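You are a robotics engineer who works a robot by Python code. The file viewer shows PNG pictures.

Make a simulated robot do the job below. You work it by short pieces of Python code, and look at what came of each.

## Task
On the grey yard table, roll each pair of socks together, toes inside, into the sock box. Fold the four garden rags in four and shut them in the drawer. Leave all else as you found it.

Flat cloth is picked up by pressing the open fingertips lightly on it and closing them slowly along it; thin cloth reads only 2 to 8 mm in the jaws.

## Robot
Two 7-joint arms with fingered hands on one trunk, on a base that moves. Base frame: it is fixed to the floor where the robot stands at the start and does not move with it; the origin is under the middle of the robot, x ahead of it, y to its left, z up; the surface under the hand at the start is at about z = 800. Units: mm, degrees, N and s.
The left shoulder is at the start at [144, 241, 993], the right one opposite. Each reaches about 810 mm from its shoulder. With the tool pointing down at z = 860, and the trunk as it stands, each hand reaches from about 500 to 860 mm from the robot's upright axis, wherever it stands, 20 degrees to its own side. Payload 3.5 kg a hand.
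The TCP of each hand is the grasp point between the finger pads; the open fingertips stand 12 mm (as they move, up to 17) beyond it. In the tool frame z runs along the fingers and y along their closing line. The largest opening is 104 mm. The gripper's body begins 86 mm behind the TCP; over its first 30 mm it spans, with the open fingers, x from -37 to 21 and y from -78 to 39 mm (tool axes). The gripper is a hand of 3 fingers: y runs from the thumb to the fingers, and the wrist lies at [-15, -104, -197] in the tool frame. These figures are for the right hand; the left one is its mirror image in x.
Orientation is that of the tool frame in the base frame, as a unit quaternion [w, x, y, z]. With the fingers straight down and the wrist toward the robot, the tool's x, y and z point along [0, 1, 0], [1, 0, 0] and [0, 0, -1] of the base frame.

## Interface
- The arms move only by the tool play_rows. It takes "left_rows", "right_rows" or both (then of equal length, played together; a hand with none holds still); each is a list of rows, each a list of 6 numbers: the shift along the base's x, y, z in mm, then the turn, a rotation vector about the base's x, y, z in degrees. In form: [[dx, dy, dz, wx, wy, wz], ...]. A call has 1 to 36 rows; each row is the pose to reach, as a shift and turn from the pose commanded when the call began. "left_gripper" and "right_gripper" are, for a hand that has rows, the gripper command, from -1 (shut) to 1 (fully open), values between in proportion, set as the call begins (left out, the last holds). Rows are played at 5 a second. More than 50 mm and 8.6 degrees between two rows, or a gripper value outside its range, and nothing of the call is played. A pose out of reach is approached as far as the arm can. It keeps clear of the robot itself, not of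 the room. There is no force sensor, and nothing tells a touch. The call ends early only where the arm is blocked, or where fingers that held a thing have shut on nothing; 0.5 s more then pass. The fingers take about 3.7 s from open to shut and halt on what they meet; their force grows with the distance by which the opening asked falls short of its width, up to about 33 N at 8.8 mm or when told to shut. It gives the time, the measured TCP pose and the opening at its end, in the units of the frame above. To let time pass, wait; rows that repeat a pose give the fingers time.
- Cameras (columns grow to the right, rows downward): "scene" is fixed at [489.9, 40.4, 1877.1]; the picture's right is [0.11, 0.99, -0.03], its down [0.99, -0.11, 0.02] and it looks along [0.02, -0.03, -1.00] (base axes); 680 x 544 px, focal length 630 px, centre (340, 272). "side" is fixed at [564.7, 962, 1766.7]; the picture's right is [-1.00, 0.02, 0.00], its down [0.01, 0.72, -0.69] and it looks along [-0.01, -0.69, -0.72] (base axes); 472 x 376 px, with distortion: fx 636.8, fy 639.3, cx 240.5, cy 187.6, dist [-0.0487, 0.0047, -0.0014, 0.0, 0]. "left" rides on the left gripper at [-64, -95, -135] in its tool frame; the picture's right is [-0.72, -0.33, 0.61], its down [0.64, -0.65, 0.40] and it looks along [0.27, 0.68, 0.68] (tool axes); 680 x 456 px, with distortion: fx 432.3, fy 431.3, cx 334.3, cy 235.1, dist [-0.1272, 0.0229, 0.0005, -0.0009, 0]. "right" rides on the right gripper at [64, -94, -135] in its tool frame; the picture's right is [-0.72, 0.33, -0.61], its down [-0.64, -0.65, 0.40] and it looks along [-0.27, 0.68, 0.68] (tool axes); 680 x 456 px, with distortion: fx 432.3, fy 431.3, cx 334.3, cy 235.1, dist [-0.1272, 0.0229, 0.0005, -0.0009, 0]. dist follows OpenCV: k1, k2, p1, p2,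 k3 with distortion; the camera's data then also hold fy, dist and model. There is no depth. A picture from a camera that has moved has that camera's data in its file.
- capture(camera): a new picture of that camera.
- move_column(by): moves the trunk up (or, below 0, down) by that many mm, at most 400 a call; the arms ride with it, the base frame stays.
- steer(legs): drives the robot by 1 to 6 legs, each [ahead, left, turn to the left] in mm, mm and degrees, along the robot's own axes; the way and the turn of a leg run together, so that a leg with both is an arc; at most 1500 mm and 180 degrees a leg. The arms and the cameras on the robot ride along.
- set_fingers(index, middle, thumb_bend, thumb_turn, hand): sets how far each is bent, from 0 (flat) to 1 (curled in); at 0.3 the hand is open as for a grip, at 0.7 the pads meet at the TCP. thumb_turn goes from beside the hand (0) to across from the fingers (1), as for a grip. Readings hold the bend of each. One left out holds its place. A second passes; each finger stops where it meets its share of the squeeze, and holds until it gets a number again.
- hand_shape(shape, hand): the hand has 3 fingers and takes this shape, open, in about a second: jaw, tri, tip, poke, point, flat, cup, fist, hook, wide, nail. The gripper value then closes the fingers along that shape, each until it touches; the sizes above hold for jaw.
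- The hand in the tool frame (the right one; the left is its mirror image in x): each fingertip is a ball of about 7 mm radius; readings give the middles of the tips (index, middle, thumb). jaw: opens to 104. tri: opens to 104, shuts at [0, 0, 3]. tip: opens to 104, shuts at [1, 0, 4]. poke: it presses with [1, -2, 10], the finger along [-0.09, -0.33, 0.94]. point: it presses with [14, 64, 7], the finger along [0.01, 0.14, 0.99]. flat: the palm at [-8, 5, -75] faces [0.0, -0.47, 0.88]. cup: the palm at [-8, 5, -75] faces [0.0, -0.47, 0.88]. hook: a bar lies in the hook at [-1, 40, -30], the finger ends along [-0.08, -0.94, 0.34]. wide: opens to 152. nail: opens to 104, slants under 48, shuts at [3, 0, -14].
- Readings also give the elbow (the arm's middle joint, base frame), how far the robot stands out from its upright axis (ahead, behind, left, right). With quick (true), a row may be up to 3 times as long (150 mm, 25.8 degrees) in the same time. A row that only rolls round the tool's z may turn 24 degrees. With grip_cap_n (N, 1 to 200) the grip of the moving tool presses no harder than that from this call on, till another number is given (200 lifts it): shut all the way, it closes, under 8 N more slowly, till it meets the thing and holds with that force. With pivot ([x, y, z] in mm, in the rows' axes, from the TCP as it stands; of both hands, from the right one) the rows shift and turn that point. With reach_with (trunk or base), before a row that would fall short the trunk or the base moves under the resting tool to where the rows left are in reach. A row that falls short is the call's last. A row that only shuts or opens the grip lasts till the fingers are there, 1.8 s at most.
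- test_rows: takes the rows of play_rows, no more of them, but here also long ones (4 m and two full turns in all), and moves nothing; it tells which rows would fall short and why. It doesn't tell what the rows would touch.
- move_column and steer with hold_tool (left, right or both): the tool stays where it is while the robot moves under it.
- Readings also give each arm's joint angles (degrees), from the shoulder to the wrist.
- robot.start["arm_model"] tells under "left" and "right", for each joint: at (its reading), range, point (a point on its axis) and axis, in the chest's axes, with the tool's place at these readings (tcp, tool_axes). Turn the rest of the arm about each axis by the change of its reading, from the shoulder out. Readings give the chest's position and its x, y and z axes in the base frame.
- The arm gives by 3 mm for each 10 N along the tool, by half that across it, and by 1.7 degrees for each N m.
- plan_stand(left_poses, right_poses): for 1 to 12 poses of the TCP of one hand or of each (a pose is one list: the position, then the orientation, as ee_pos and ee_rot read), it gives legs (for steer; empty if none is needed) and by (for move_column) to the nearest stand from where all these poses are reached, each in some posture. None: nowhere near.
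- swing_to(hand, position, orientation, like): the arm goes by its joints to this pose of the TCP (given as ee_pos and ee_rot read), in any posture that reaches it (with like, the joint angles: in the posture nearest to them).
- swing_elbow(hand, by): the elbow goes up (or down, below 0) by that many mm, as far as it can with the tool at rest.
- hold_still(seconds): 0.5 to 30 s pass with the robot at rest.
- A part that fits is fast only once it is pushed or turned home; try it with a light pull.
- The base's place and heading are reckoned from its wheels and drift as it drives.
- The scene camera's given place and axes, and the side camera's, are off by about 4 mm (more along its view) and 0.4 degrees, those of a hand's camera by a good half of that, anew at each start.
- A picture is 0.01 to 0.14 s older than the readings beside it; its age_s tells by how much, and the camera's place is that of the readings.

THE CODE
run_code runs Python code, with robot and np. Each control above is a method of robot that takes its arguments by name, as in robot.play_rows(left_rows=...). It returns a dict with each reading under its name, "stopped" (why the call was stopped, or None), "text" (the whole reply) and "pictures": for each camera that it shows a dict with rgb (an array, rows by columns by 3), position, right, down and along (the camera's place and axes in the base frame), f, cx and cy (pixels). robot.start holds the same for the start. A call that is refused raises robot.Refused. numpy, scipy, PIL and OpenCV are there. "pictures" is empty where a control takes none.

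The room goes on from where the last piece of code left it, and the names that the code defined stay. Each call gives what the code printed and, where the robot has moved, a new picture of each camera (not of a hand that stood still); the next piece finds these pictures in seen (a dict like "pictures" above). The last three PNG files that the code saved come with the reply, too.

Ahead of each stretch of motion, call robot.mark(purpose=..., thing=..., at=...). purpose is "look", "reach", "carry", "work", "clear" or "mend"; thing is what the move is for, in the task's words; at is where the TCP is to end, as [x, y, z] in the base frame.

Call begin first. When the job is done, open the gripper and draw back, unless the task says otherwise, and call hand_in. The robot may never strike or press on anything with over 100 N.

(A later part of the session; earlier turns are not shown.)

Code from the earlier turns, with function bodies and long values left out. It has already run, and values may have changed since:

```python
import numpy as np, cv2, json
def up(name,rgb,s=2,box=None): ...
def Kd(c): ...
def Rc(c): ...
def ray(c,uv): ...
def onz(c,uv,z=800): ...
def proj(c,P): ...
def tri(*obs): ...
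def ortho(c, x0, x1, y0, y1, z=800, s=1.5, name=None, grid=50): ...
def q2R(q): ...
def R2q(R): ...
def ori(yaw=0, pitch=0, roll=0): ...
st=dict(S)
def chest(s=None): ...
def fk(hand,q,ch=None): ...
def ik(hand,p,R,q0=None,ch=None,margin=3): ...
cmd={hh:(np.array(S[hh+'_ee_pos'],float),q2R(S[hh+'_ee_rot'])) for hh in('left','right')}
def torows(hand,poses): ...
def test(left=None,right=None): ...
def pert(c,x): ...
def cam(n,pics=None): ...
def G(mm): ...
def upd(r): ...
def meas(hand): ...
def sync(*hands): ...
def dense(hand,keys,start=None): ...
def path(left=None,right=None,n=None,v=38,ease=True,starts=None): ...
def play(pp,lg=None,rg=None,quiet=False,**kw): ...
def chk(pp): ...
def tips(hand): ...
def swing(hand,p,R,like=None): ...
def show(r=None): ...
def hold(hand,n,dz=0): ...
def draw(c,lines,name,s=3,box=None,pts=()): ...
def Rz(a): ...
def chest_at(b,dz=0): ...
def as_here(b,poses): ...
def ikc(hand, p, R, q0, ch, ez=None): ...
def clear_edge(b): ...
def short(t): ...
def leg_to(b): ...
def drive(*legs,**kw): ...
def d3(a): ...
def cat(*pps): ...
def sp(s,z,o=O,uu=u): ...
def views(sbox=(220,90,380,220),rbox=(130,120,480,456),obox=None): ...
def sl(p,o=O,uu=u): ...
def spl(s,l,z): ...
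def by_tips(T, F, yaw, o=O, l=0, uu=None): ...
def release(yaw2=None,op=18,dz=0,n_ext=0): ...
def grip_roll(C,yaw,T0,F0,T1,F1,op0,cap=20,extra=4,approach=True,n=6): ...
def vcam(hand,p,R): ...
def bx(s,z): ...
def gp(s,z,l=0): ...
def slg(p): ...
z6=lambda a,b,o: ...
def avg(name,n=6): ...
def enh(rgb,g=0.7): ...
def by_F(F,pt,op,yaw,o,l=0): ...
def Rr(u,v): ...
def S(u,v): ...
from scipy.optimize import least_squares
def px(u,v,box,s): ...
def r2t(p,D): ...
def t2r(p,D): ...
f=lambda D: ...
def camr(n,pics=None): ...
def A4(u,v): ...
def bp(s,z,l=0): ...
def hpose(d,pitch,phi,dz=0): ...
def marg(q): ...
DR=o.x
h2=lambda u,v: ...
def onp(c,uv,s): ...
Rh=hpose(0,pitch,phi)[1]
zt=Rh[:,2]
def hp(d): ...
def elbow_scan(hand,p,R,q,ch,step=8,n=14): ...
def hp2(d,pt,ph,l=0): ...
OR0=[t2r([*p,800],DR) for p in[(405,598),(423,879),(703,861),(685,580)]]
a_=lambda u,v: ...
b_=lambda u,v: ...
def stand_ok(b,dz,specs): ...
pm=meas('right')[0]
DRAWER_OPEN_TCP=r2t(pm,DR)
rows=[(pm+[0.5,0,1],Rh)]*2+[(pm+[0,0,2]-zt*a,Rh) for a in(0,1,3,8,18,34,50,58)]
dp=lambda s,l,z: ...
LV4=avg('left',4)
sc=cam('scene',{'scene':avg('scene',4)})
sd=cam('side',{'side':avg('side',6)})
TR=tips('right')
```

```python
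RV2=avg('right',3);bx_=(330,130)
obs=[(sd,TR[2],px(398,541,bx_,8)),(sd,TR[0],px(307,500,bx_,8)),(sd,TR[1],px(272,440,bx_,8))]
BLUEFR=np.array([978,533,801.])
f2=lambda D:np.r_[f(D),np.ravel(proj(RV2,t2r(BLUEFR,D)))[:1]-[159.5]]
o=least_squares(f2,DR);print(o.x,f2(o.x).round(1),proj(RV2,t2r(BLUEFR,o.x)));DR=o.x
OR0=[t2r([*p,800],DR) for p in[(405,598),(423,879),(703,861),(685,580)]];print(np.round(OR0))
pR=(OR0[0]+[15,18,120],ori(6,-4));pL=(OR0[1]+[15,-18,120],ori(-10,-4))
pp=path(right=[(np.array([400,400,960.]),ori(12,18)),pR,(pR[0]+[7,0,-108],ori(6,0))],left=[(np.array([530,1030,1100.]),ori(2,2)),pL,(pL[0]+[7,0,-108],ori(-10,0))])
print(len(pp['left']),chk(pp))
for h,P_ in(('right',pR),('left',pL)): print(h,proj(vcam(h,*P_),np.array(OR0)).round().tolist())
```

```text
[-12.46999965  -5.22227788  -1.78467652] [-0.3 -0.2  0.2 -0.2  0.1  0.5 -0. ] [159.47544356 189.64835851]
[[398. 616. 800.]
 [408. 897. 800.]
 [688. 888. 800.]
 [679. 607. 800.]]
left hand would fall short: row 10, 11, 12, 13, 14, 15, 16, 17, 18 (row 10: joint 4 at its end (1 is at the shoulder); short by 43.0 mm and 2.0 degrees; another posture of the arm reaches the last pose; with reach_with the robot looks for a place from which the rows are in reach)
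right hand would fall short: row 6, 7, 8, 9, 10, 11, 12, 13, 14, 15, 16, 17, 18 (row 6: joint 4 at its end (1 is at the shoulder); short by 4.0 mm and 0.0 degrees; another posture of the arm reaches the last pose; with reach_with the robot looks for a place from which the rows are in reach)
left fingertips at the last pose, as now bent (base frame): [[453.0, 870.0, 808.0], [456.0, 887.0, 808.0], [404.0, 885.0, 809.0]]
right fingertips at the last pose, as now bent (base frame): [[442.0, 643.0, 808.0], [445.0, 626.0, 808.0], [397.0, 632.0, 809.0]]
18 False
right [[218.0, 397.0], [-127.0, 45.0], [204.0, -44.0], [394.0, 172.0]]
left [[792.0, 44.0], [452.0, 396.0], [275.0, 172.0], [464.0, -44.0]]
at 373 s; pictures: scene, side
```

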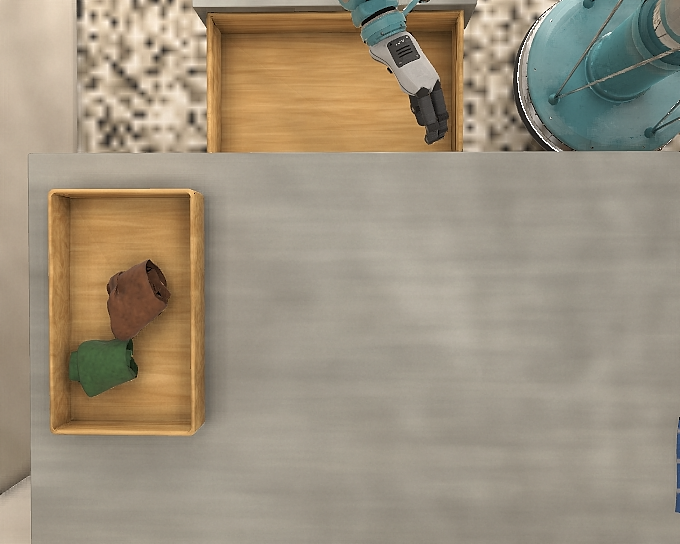

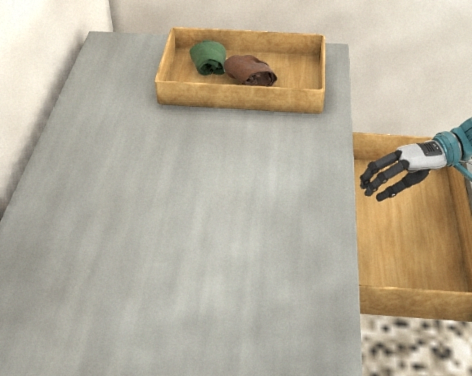

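```python
ch=chest()
for off,pt in[((30,18,60),-14),((40,18,70),-16),((50,18,90),-20),((22,18,12),0),((22,18,12),-5),((35,18,40),-8)]:
    out=[]
    for h,k,sg,y in(('right',0,1,6),('left',1,-1,-10)):
        p=OR0[k]+[off[0],sg*off[1],off[2]];q,e=ikc(h,p,ori(y,pt),np.array([100,60,-70,121,74,-90,40.]),ch)
        out.append((q.round().tolist(),round(e,1),proj(vcam(h,p,ori(y,pt)),OR0[k]).round().tolist()))
    print(off,pt,out)
```

```text
(30, 18, 60) -14 [([78.0, 36.0, -96.0, 132.0, 43.0, -87.0, 88.0], 0.0, [254.0, 396.0]), ([73.0, 49.0, -92.0, 138.0, 41.0, -86.0, 84.0], 0.0, [418.0, 393.0])]
(40, 18, 70) -16 [([81.0, 36.0, -96.0, 129.0, 49.0, -85.0, 87.0], 0.0, [236.0, 405.0]), ([74.0, 49.0, -89.0, 135.0, 46.0, -86.0, 81.0], 0.0, [437.0, 402.0])]
(50, 18, 90) -20 [([82.0, 35.0, -90.0, 126.0, 57.0, -88.0, 81.0], 0.0, [219.0, 404.0]), ([77.0, 48.0, -85.0, 132.0, 56.0, -87.0, 77.0], 0.0, [455.0, 400.0])]
(22, 18, 12) 0 [([61.0, 38.0, -98.0, 134.0, 10.0, -89.0, 90.0], 0.0, [311.0, 396.0]), ([55.0, 51.0, -94.0, 140.0, 7.0, -85.0, 87.0], 0.0, [360.0, 393.0])]
(22, 18, 12) -5 [([66.0, 37.0, -101.0, 133.0, 19.0, -87.0, 91.0], 0.0, [309.0, 394.0]), ([62.0, 50.0, -97.0, 138.0, 16.0, -83.0, 89.0], 0.0, [362.0, 392.0])]
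(35, 18, 40) -8 [([74.0, 37.0, -99.0, 133.0, 31.0, -86.0, 91.0], 0.0, [261.0, 417.0]), ([66.0, 50.0, -92.0, 138.0, 28.0, -85.0, 85.0], 0.0, [412.0, 414.0])]
at 373 s; pictures: none, as the robot has not moved
```

```python
pR=(OR0[0]+[48,18,85],ori(6,-18));pL=(OR0[1]+[48,-18,85],ori(-10,-18))
pp=path(right=[(np.array([450,400,950.]),ori(12,10)),(pR[0]+[40,-50,45],ori(8,-12)),pR],left=[(np.array([580,1050,1090.]),ori(2,-2)),(pL[0]+[50,40,70],ori(-6,-14)),pL])
dn=path(right=[(OR0[0]+[22,18,12],ori(6,-2))],left=[(OR0[1]+[22,-18,12],ori(-10,-2))],starts={'right':pR,'left':pL})
print(len(pp['left']))
if chk(cat(pp,dn)): play(pp,lg=26,rg=26)
RV=avg('right',3);LV=avg('left',3)
ortho(RV,350,780,540,960,801,2.2,'a.png');ortho(LV,350,780,540,960,801,2.2,'b.png');
```

```text
17
t=378.5 stop=None base=[80.4, 749.2, -3.3] chest=[129.7, 745.9, 1192.3]
 left p=[455.5 880.6 885.3] err=[-0.2  1.2  0.3] aerr=0.2 open=27.4 q=[56, 45, -63, 134, 47, -99, 68] elb=[357.0, 1167.0, 1043.0]
 right p=[446.3 633.5 884.9] err=[-0.2 -0.4 -0.1] aerr=0.2 open=26.0 q=[87, 35, -97, 128, 56, -83, 86] elb=[382.0, 338.0, 1138.0]
at 379 s; pictures: scene, right, left, side, a.png, b.png
```

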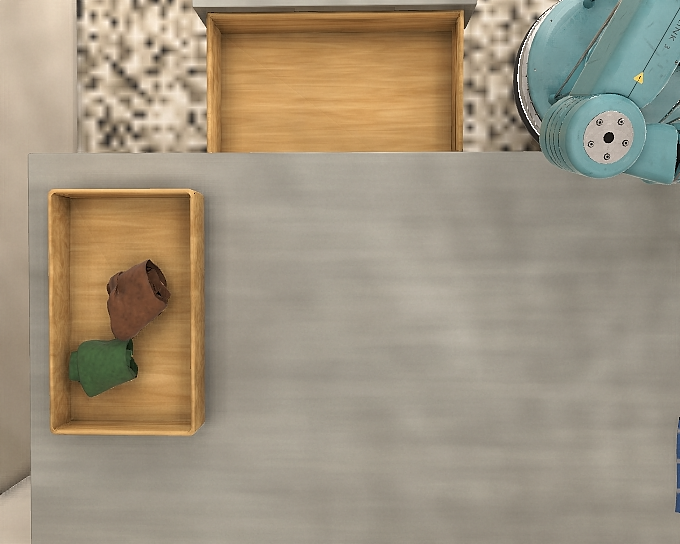

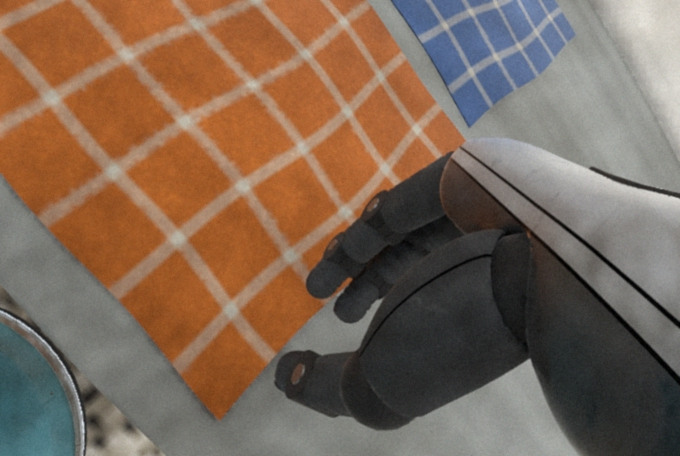

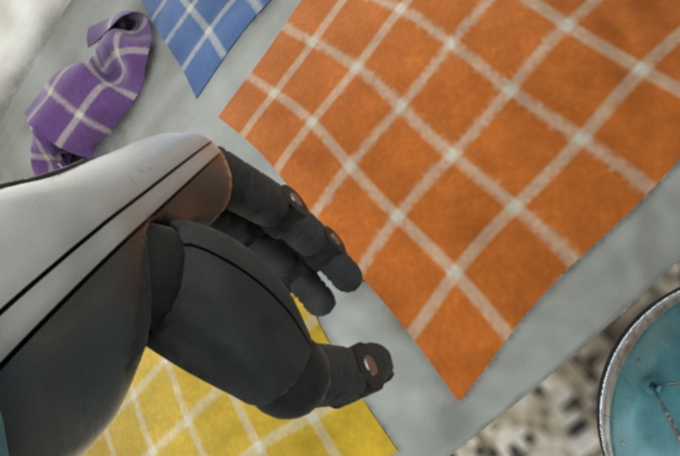

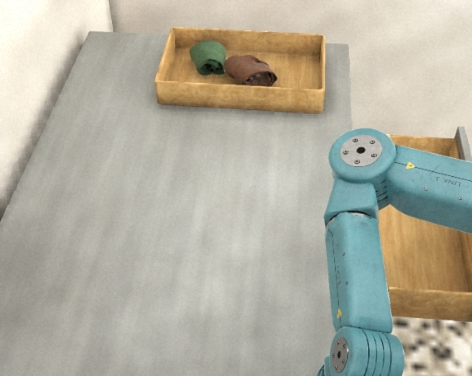

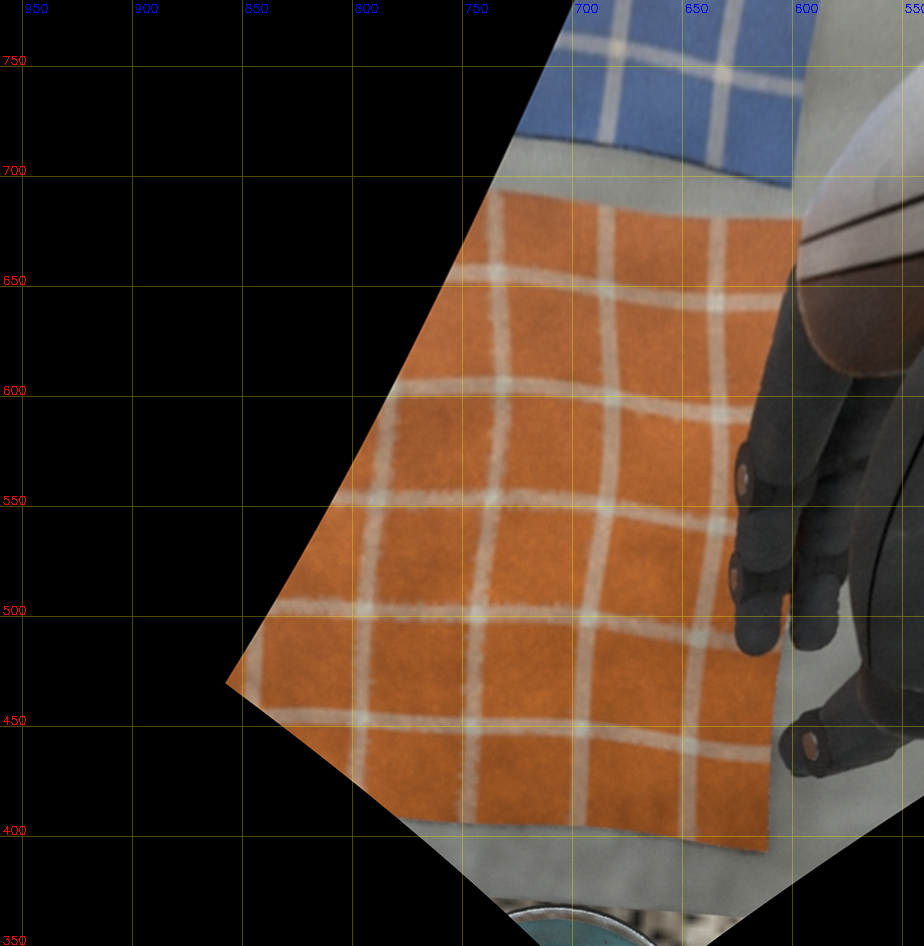

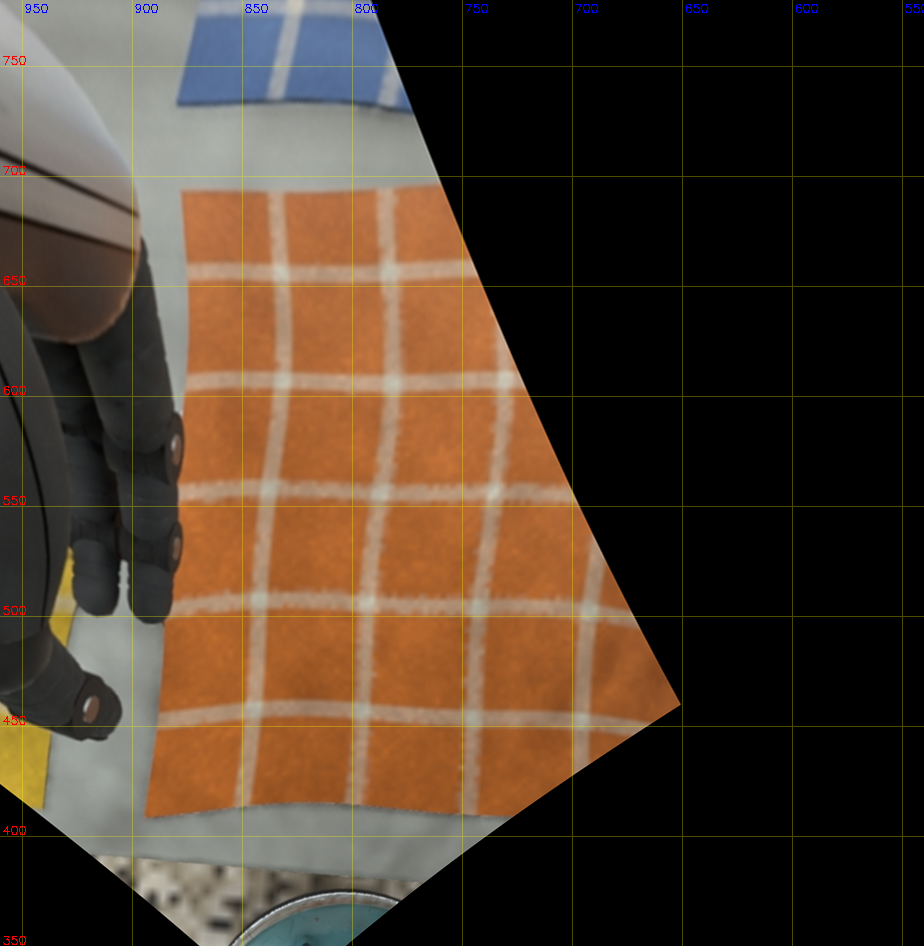

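```python
def V(x,y,z=0): return np.array([x,y,z],float)
def corner_pose(c,a,side,op,z,yaw=None,pt=1,inset=21,t_in=5):
    # c: corner; a: heading into the cloth along its side edge; side: +1 cloth lies to the left of it
    u=d3(a);n=d3(a+90)*side;yaw=a if yaw is None else yaw
    T=V(c[0],c[1])+u*t_in+n*inset
    return (T+d3(yaw)*(op+15)/2+V(0,0,z),ori(yaw,pt))
NR,NL,FL,FR=V(393,612),V(409,894),V(693,878),V(681,595)
gR=corner_pose(NR,-3.3,1,26,811.0);gL=corner_pose(NL,-3.3,-1,26,811.0,yaw=-6)
pp=path(right=[(gR[0]+V(6,0,20),ori(-2,-3)),gR],left=[(gL[0]+V(6,0,20),ori(-6,-3)),gL],n=8)
if chk(pp): play(pp)
for h in('right','left'): print(tips(h).round(1))
up('a.png',enh(avg('right',2)['rgb']),3,(180,220,460,456));up('b.png',enh(avg('left',2)['rgb']),3,(220,220,500,456))
```

```text
t=380.5 stop=None base=[80.3, 749.2, -3.3] chest=[128.9, 745.9, 1193.4]
 left p=[433.1 871.3 812.5] err=[-0.1  0.7  1.5] aerr=0.2 open=27.7 q=[40, 47, -78, 138, 3, -90, 80] elb=[301.0, 1176.0, 1000.0]
 right p=[419.9 632.1 812.8] err=[0.2 0.6 1.8] aerr=0.3 open=26.0 q=[73, 31, -112, 134, 14, -96, 110] elb=[366.0, 356.0, 1065.0]
[[440.3 636.9 808.8]
 [440.  619.6 809.2]
 [399.8 633.1 808.6]]
[[452.5 862.5 810. ]
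 [454.3 879.8 809.1]
 [412.6 873.9 809.3]]
at 380 s; pictures: scene, right, left, side, a.png, b.png
```

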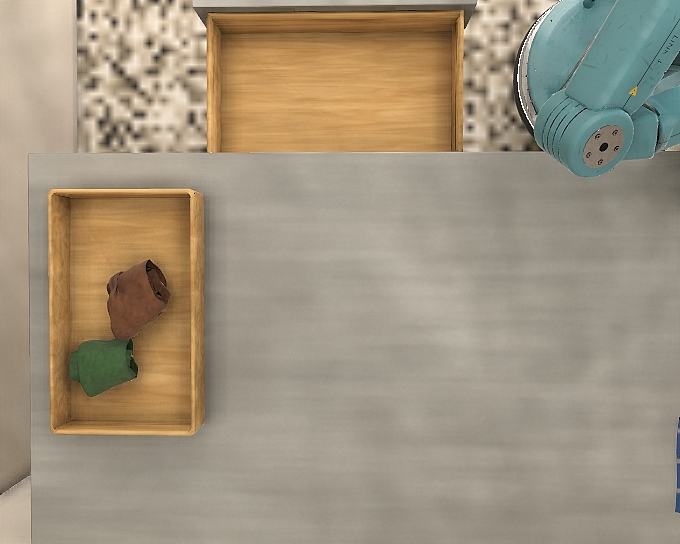

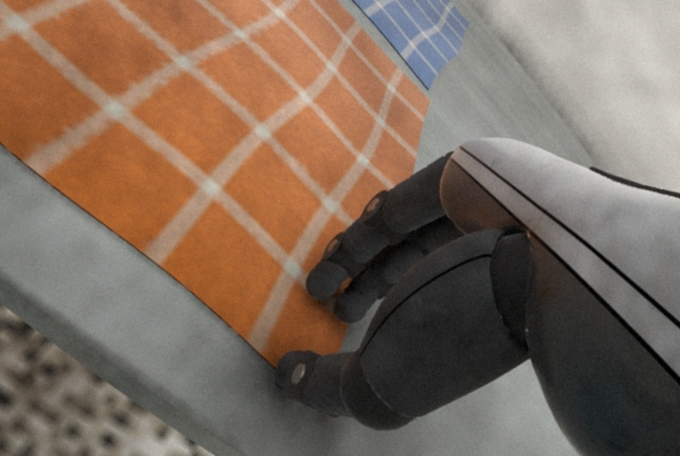

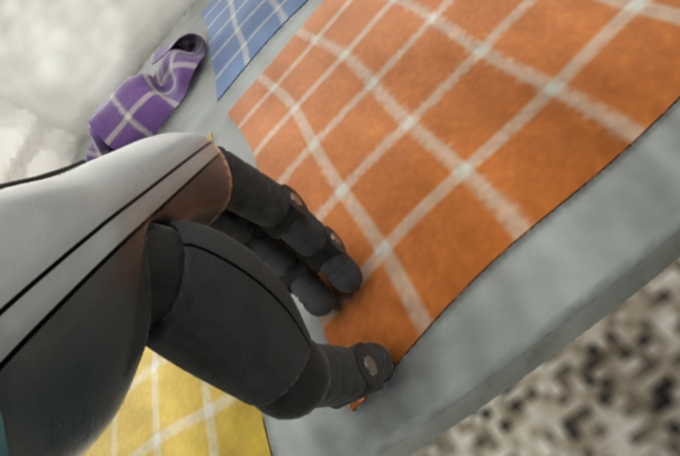

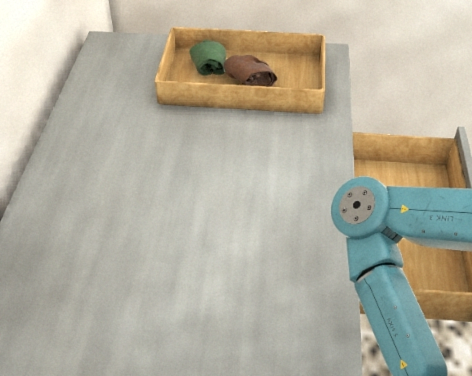

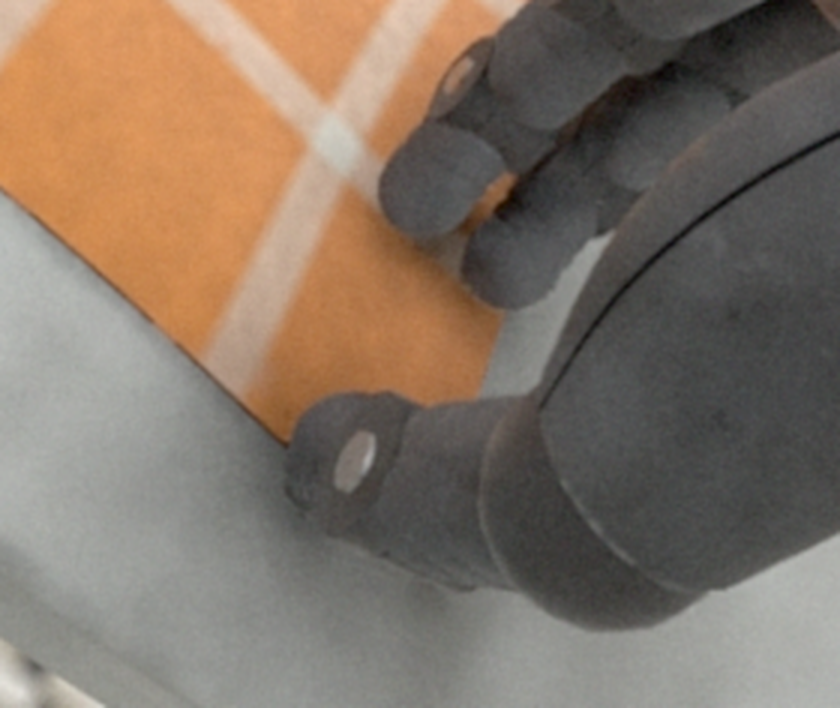

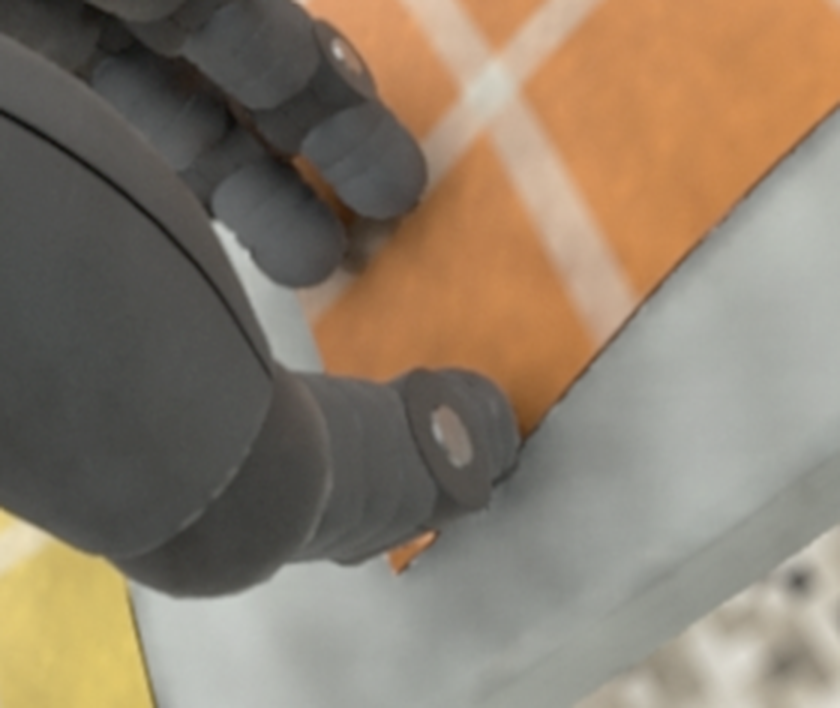

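```python
def close_rows(h,op,keep=1,extra=3,dz=0):
    # keep=1: fingers stay, -1: thumb stays, 0: both move
    p,R=cmd[h];u=R[:,1].copy();u[2]=0;u/=np.linalg.norm(u);N=int(np.ceil(op/5.6))
    rows=[(p+u*keep*(op-2)/2*k/N+V(0,0,dz*k/N),R) for k in range(1,N+1)]
    return rows+[rows[-1]]*extra
robot.mark(purpose='work',thing='orange rag (first fold)',at=[676,616,820])
cl={h:close_rows(h,26) for h in('right','left')}
play(cl,lg=0,rg=0,grip_cap_n=25)
for h in('right','left'): print(tips(h).round(1))
up('c.png',np.hstack([enh(seen_['rgb'][220:456,x:x+280]) for seen_,x in((avg('left',1),220),(avg('right',1),180))]),2.5)
pp=path(right=[(cmd['right'][0]+V(10,-1,38),ori(-3,-8))],left=[(cmd['left'][0]+V(10,0,38),ori(-5,-8))],n=5)
if chk(pp): play(pp)
up('a.png',enh(avg('right',2)['rgb']),3,(140,200,460,456));up('b.png',enh(avg('left',2)['rgb']),3,(220,200,540,456))
```

```text
t=382.5 stop=None base=[80.4, 749.2, -3.3] chest=[129.1, 746.1, 1193.2]
 left p=[445.1 869.7 812.8] err=[-0.   0.4  1.8] aerr=0.2 open=0.0 q=[40, 46, -77, 137, 4, -89, 79] elb=[306.0, 1174.0, 1001.0]
 right p=[431.7 631.9 812.6] err=[0.1 1.1 1.6] aerr=0.2 open=0.0 q=[73, 32, -111, 132, 15, -93, 109] elb=[367.1, 354.0, 1069.0]
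[[428.7 637.4 810.5]
 [433.  620.8 809.4]
 [423.5 630.8 809.8]]
[[442.5 864.  810.6]
 [448.8 879.6 809.3]
 [436.  870.5 809.6]]
t=384.2 stop=None base=[80.4, 749.2, -3.3] chest=[129.4, 745.9, 1193.3]
 left p=[454.7 870.  849.1] err=[-0.4  0.7  0.1] aerr=0.3 open=0.0 q=[48, 44, -70, 136, 25, -96, 76] elb=[336.0, 1166.0, 1018.0]
 right p=[441.4 630.2 849.1] err=[-0.2  0.4  0.1] aerr=0.2 open=0.0 q=[80, 34, -103, 132, 35, -89, 103] elb=[375.0, 343.0, 1104.0]
at 384 s; pictures: scene, right, left, side, c.png, a.png, b.png
```

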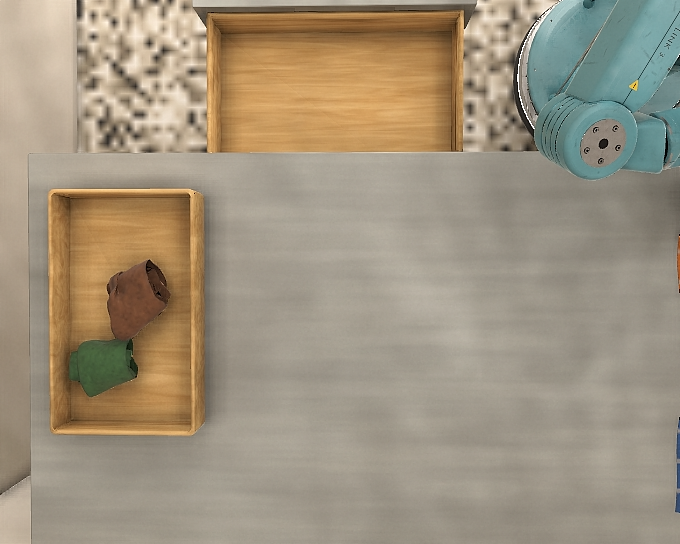

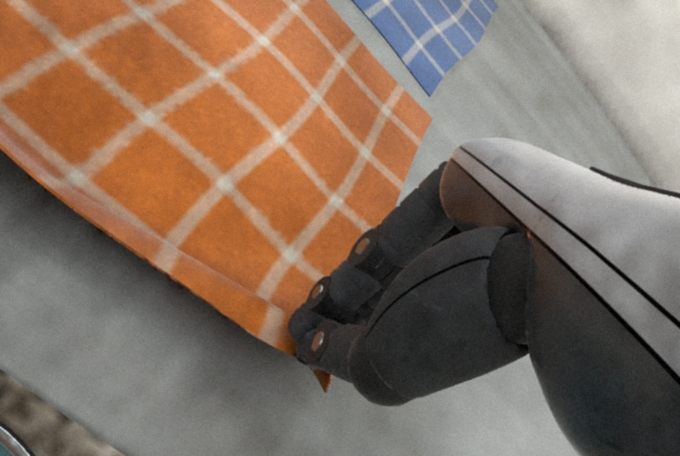

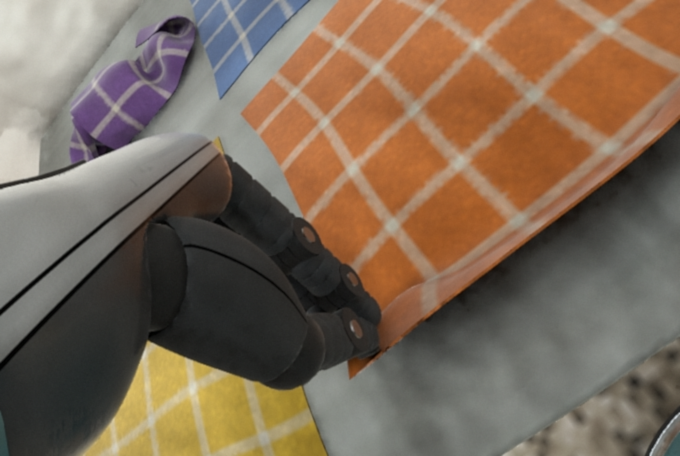

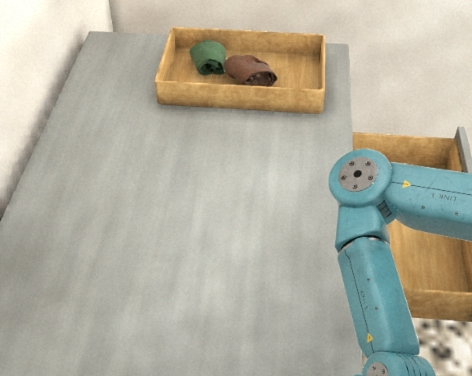

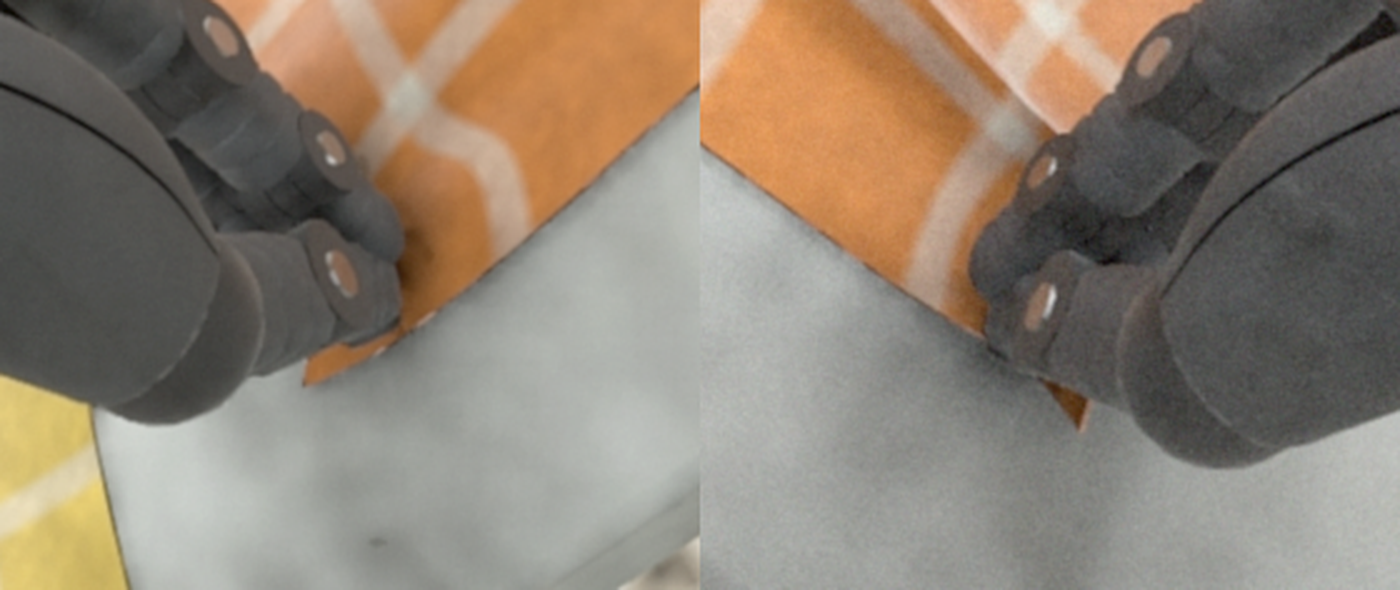

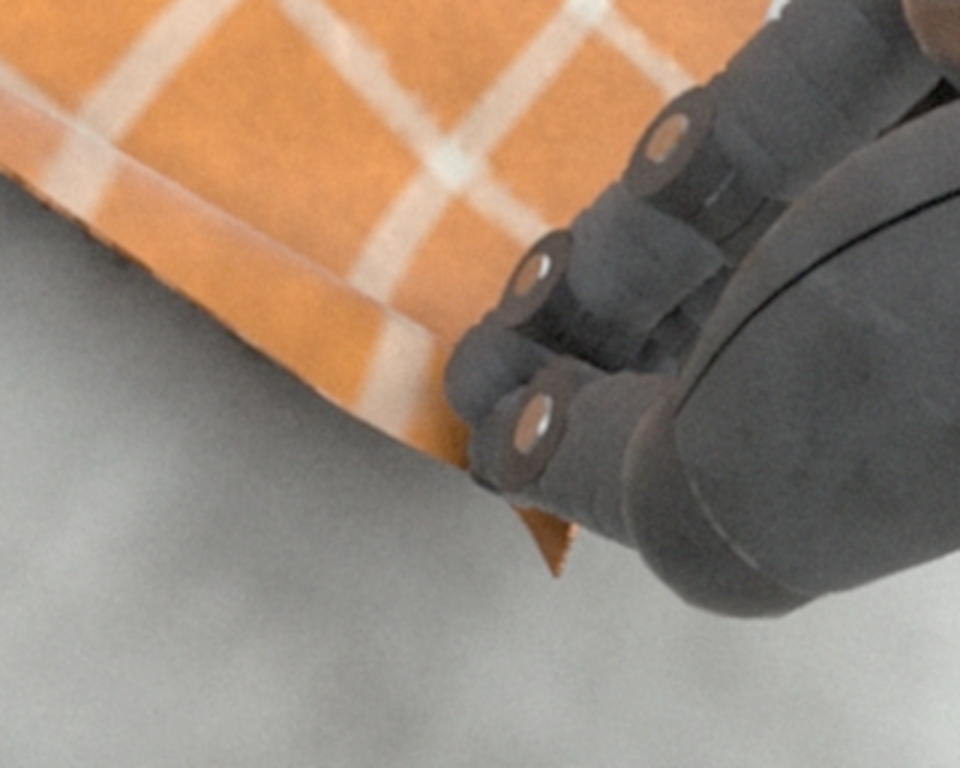

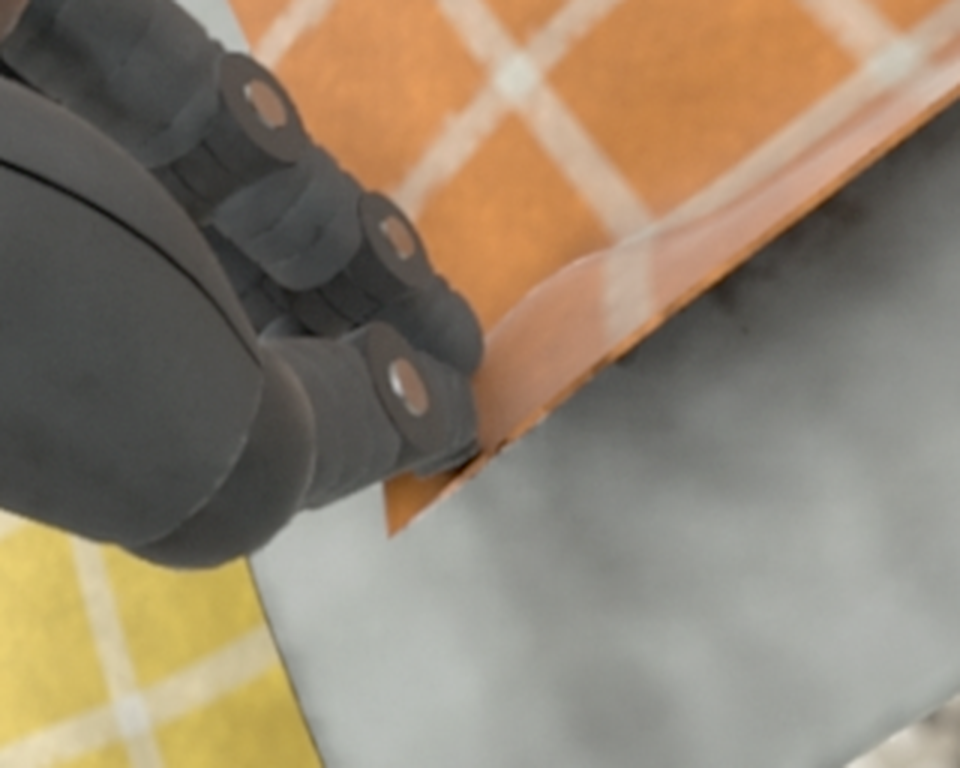

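```python
uo=d3(-3.3);R0_,L0_=V(395.2,632.9),V(407.8,872.5)   # pinch lines at the near edge
def fo(s,z,pt): return {'right':(R0_+uo*s+V(0,0,z),ori(-3,pt)),'left':(L0_+uo*s+V(0,0,z),ori(-4,pt))}
ks=[fo(85,895,-14),fo(145,916,-20),fo(205,892,-26),fo(245,850,-30)]
pp=path(right=[k['right'] for k in ks],left=[k['left'] for k in ks],v=30)
fin=fo(278,820,-32)
if chk(cat(pp,path(right=[fin['right']],left=[fin['left']],starts=ks[-1]))): play(pp)
RV=avg('right',3);LV=avg('left',3)
ortho(RV,450,780,540,960,801,2.2,'a.png');ortho(LV,450,780,540,960,801,2.2,'b.png');
```

```text
t=387.2 stop=None base=[80.3, 749.2, -3.3] chest=[129.6, 745.8, 1192.5]
 left p=[651.9 859.4 850.3] err=[-0.5  1.   0.3] aerr=0.1 open=0.0 q=[71, 19, -62, 64, 54, -89, 37] elb=[436.0, 1040.0, 1067.0]
 right p=[639.4 618.7 849.7] err=[-0.4 -0.1 -0.3] aerr=0.2 open=0.0 q=[85, 14, -90, 58, 75, -76, 46] elb=[423.0, 442.0, 1121.0]
at 388 s; pictures: scene, right, left, side, a.png, b.png
```

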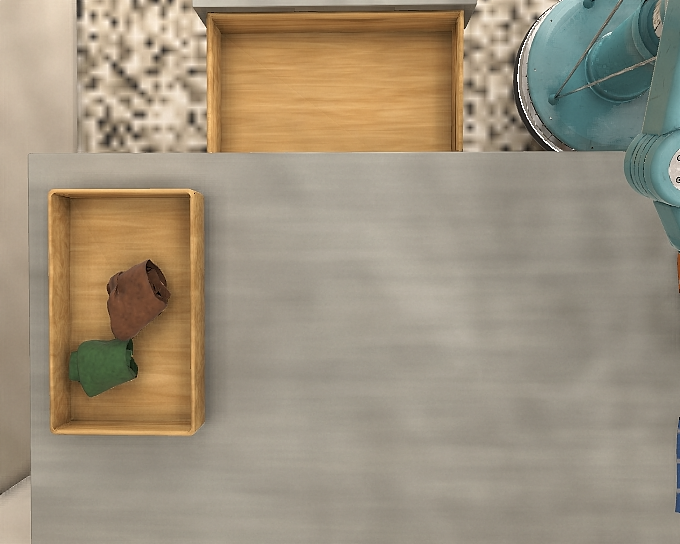

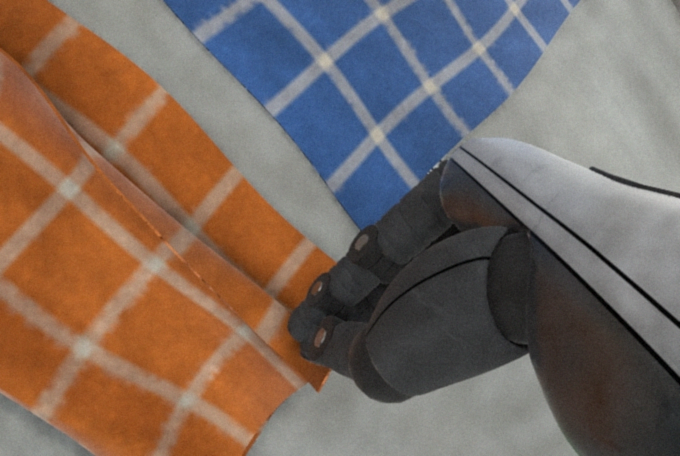

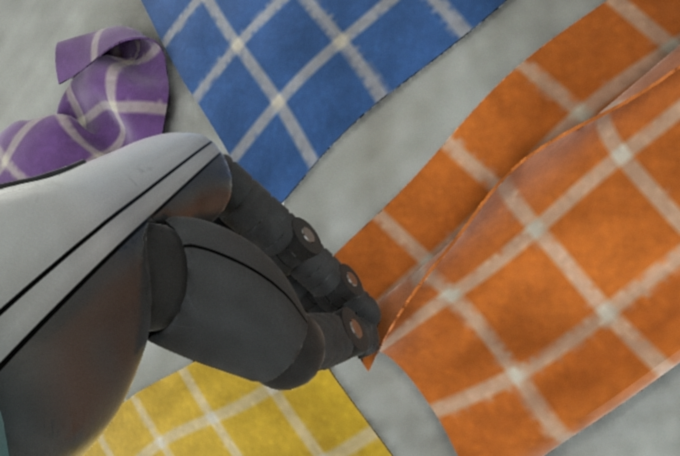

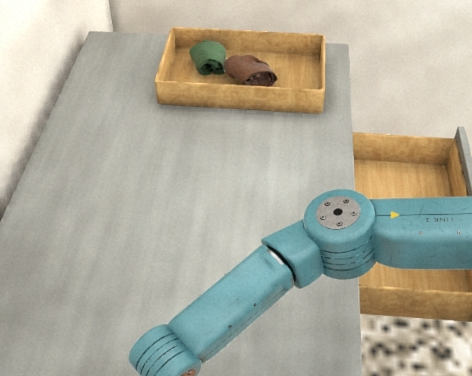

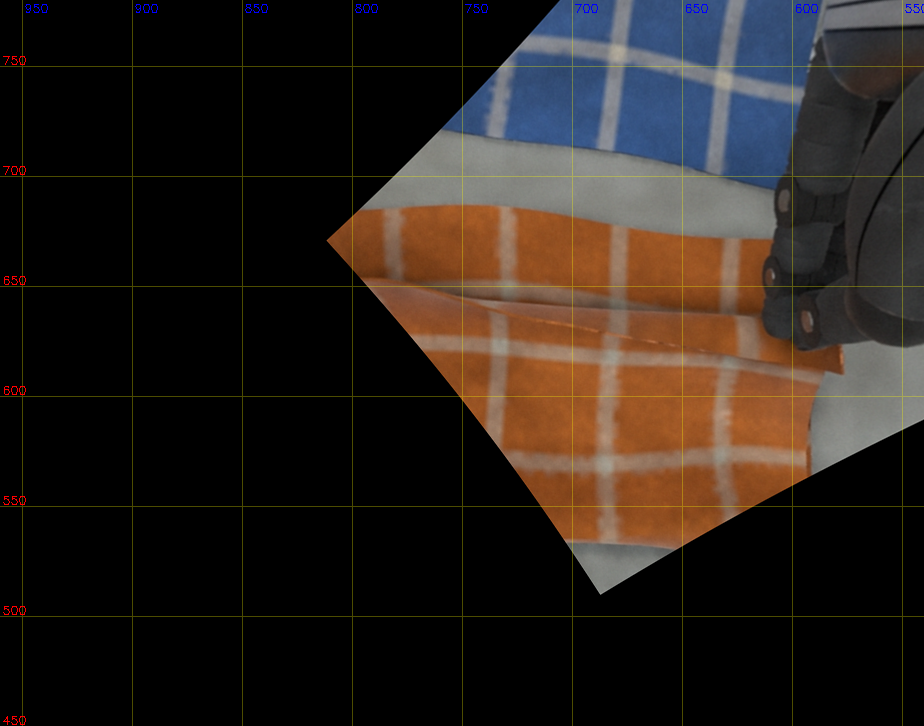

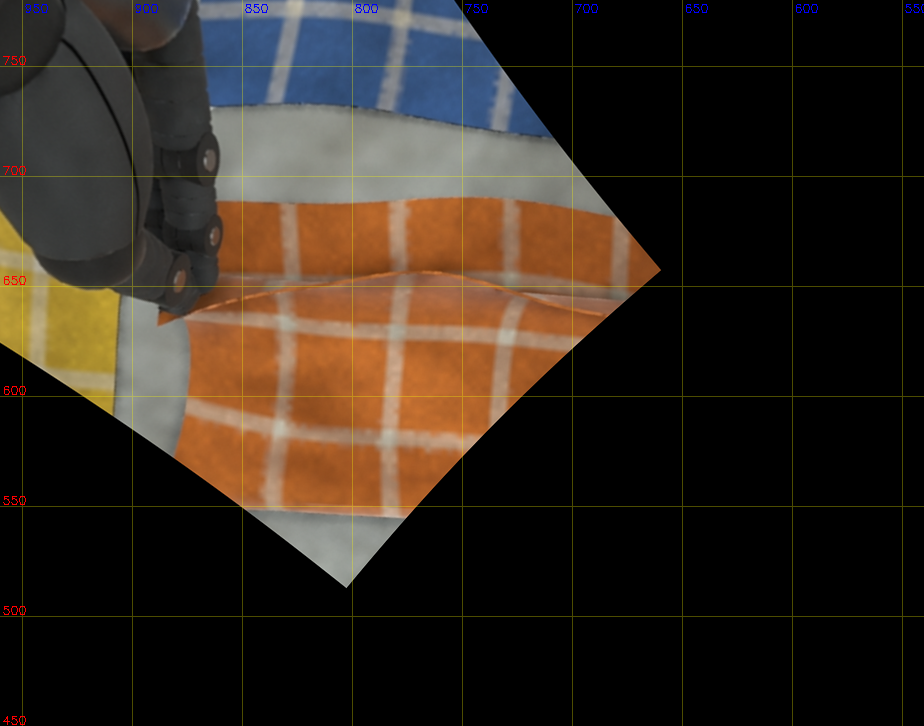

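```python
fr=(V(656,613,822),ori(-3,-35));fl=(V(671,853,822),ori(-4,-35))
pp=path(right=[fr],left=[fl],n=5)
rel={h:[(p+uo*a+V(0,0,b),R) for a,b in[(1,0),(3,1),(7,3),(14,6),(22,14),(26,32),(22,55)]] for h,(p,R) in(('right',fr),('left',fl))}
if chk(cat(pp,rel)):
    play(pp,quiet=True)
    up('c.png',np.hstack([enh(avg('left',1)['rgb'][180:456,260:600]),enh(avg('right',1)['rgb'][180:456,80:420])]),2)
    play(rel,lg=20,rg=20)
RV=avg('right',3);LV=avg('left',3)
ortho(RV,450,780,540,960,803,2.2,'a.png');ortho(LV,450,780,540,960,803,2.2,'b.png');
```

```text
left hand would fall short: row 10 (row 10: the arm is stretched; short by 4.0 mm and 0.0 degrees; another posture of the arm reaches the last pose; with reach_with the robot looks for a place from which the rows are in reach)
right hand would fall short: row 9, 10, 11 (row 9: the arm is stretched; short by 5.0 mm and 0.0 degrees; the last pose is in reach with the trunk moved by -150.0 mm; with reach_with the robot looks for a place from which the rows are in reach)
left fingertips at the last pose, as now bent (base frame): [[690.0, 847.0, 875.0], [693.0, 861.0, 873.0], [684.0, 853.0, 879.0]]
right fingertips at the last pose, as now bent (base frame): [[675.0, 618.0, 877.0], [677.0, 600.0, 872.0], [673.0, 609.0, 879.0]]
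at 388 s; pictures: scene, side, a.png, b.png
```

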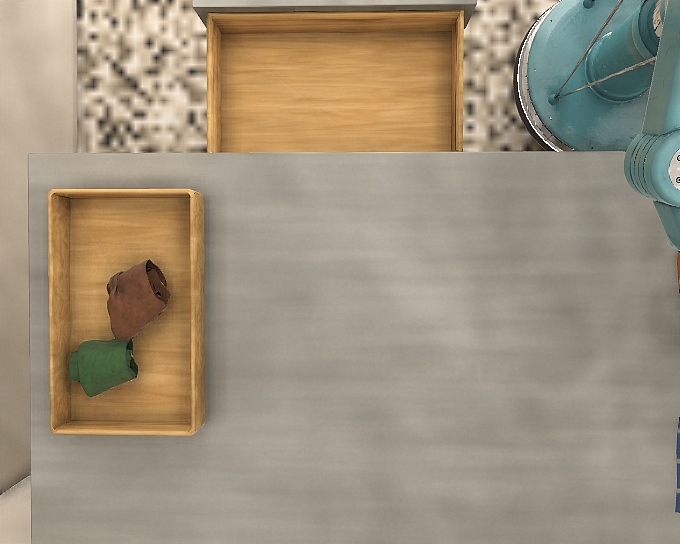

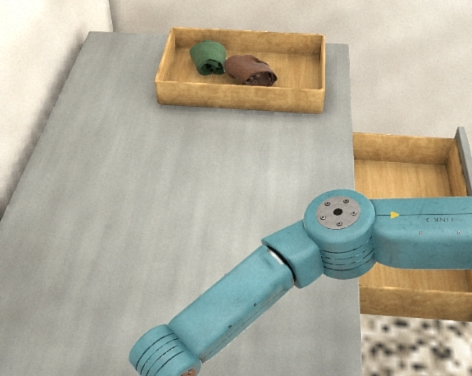

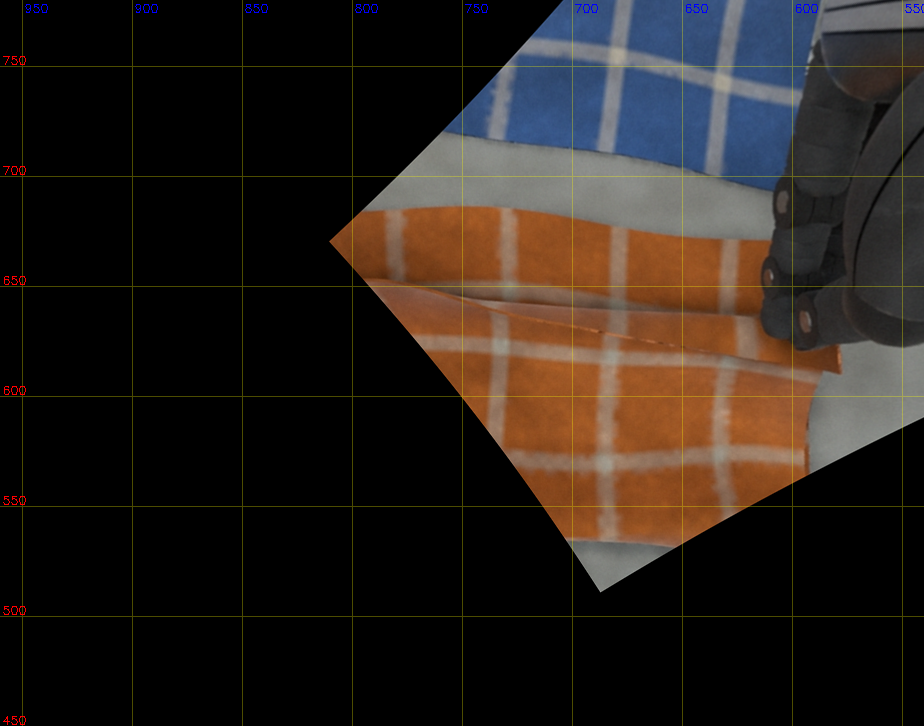

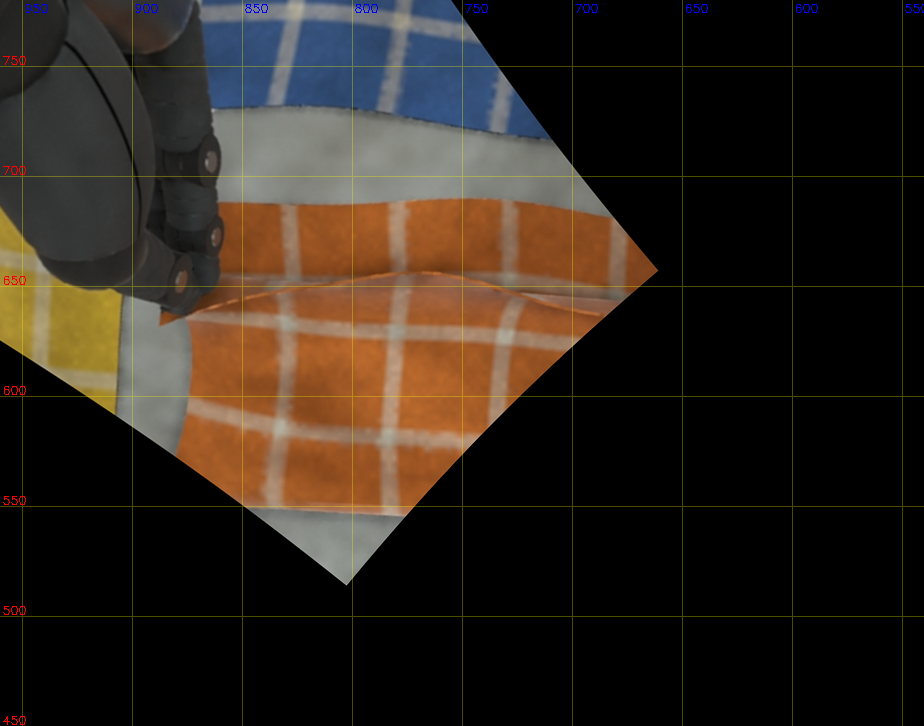

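```python
fr=(V(656,613,822),ori(-3,-33));fl=(V(671,853,822),ori(-4,-33))
pp=path(right=[fr],left=[fl],n=5)
rel={h:[(p+uo*a+V(0,0,b),ori(y,-33+c)) for a,b,c in[(1,0,0),(3,1,0),(7,3,2),(14,6,5),(20,14,8),(20,32,9),(10,56,9),(-6,78,8),(-18,90,7)]] for h,(p,R),y in(('right',fr,-3),('left',fl,-4))}
if chk(cat(pp,rel)):
    play(pp,quiet=True)
    up('c.png',np.hstack([enh(avg('left',1)['rgb'][180:456,260:600]),enh(avg('right',1)['rgb'][180:456,80:420])]),2)
    play(rel,lg=20,rg=20)
RV=avg('right',3);LV=avg('left',3)
ortho(RV,450,780,540,960,803,2.2,'a.png');ortho(LV,450,780,540,960,803,2.2,'b.png');
```

```text
t=392.4 stop=None base=[80.4, 749.2, -3.3] chest=[129.3, 745.9, 1193.9]
 left p=[653.4 855.2 912.2] err=[0.4 1.2 0.2] aerr=0.1 open=20.2 q=[75, 22, -60, 74, 56, -94, 42] elb=[441.0, 1055.0, 1090.0]
 right p=[638.  615.  911.2] err=[-0.   1.  -0.8] aerr=0.4 open=21.0 q=[90, 19, -89, 70, 75, -80, 52] elb=[421.0, 416.0, 1154.0]
at 392 s; pictures: scene, right, left, side, c.png, a.png, b.png
```

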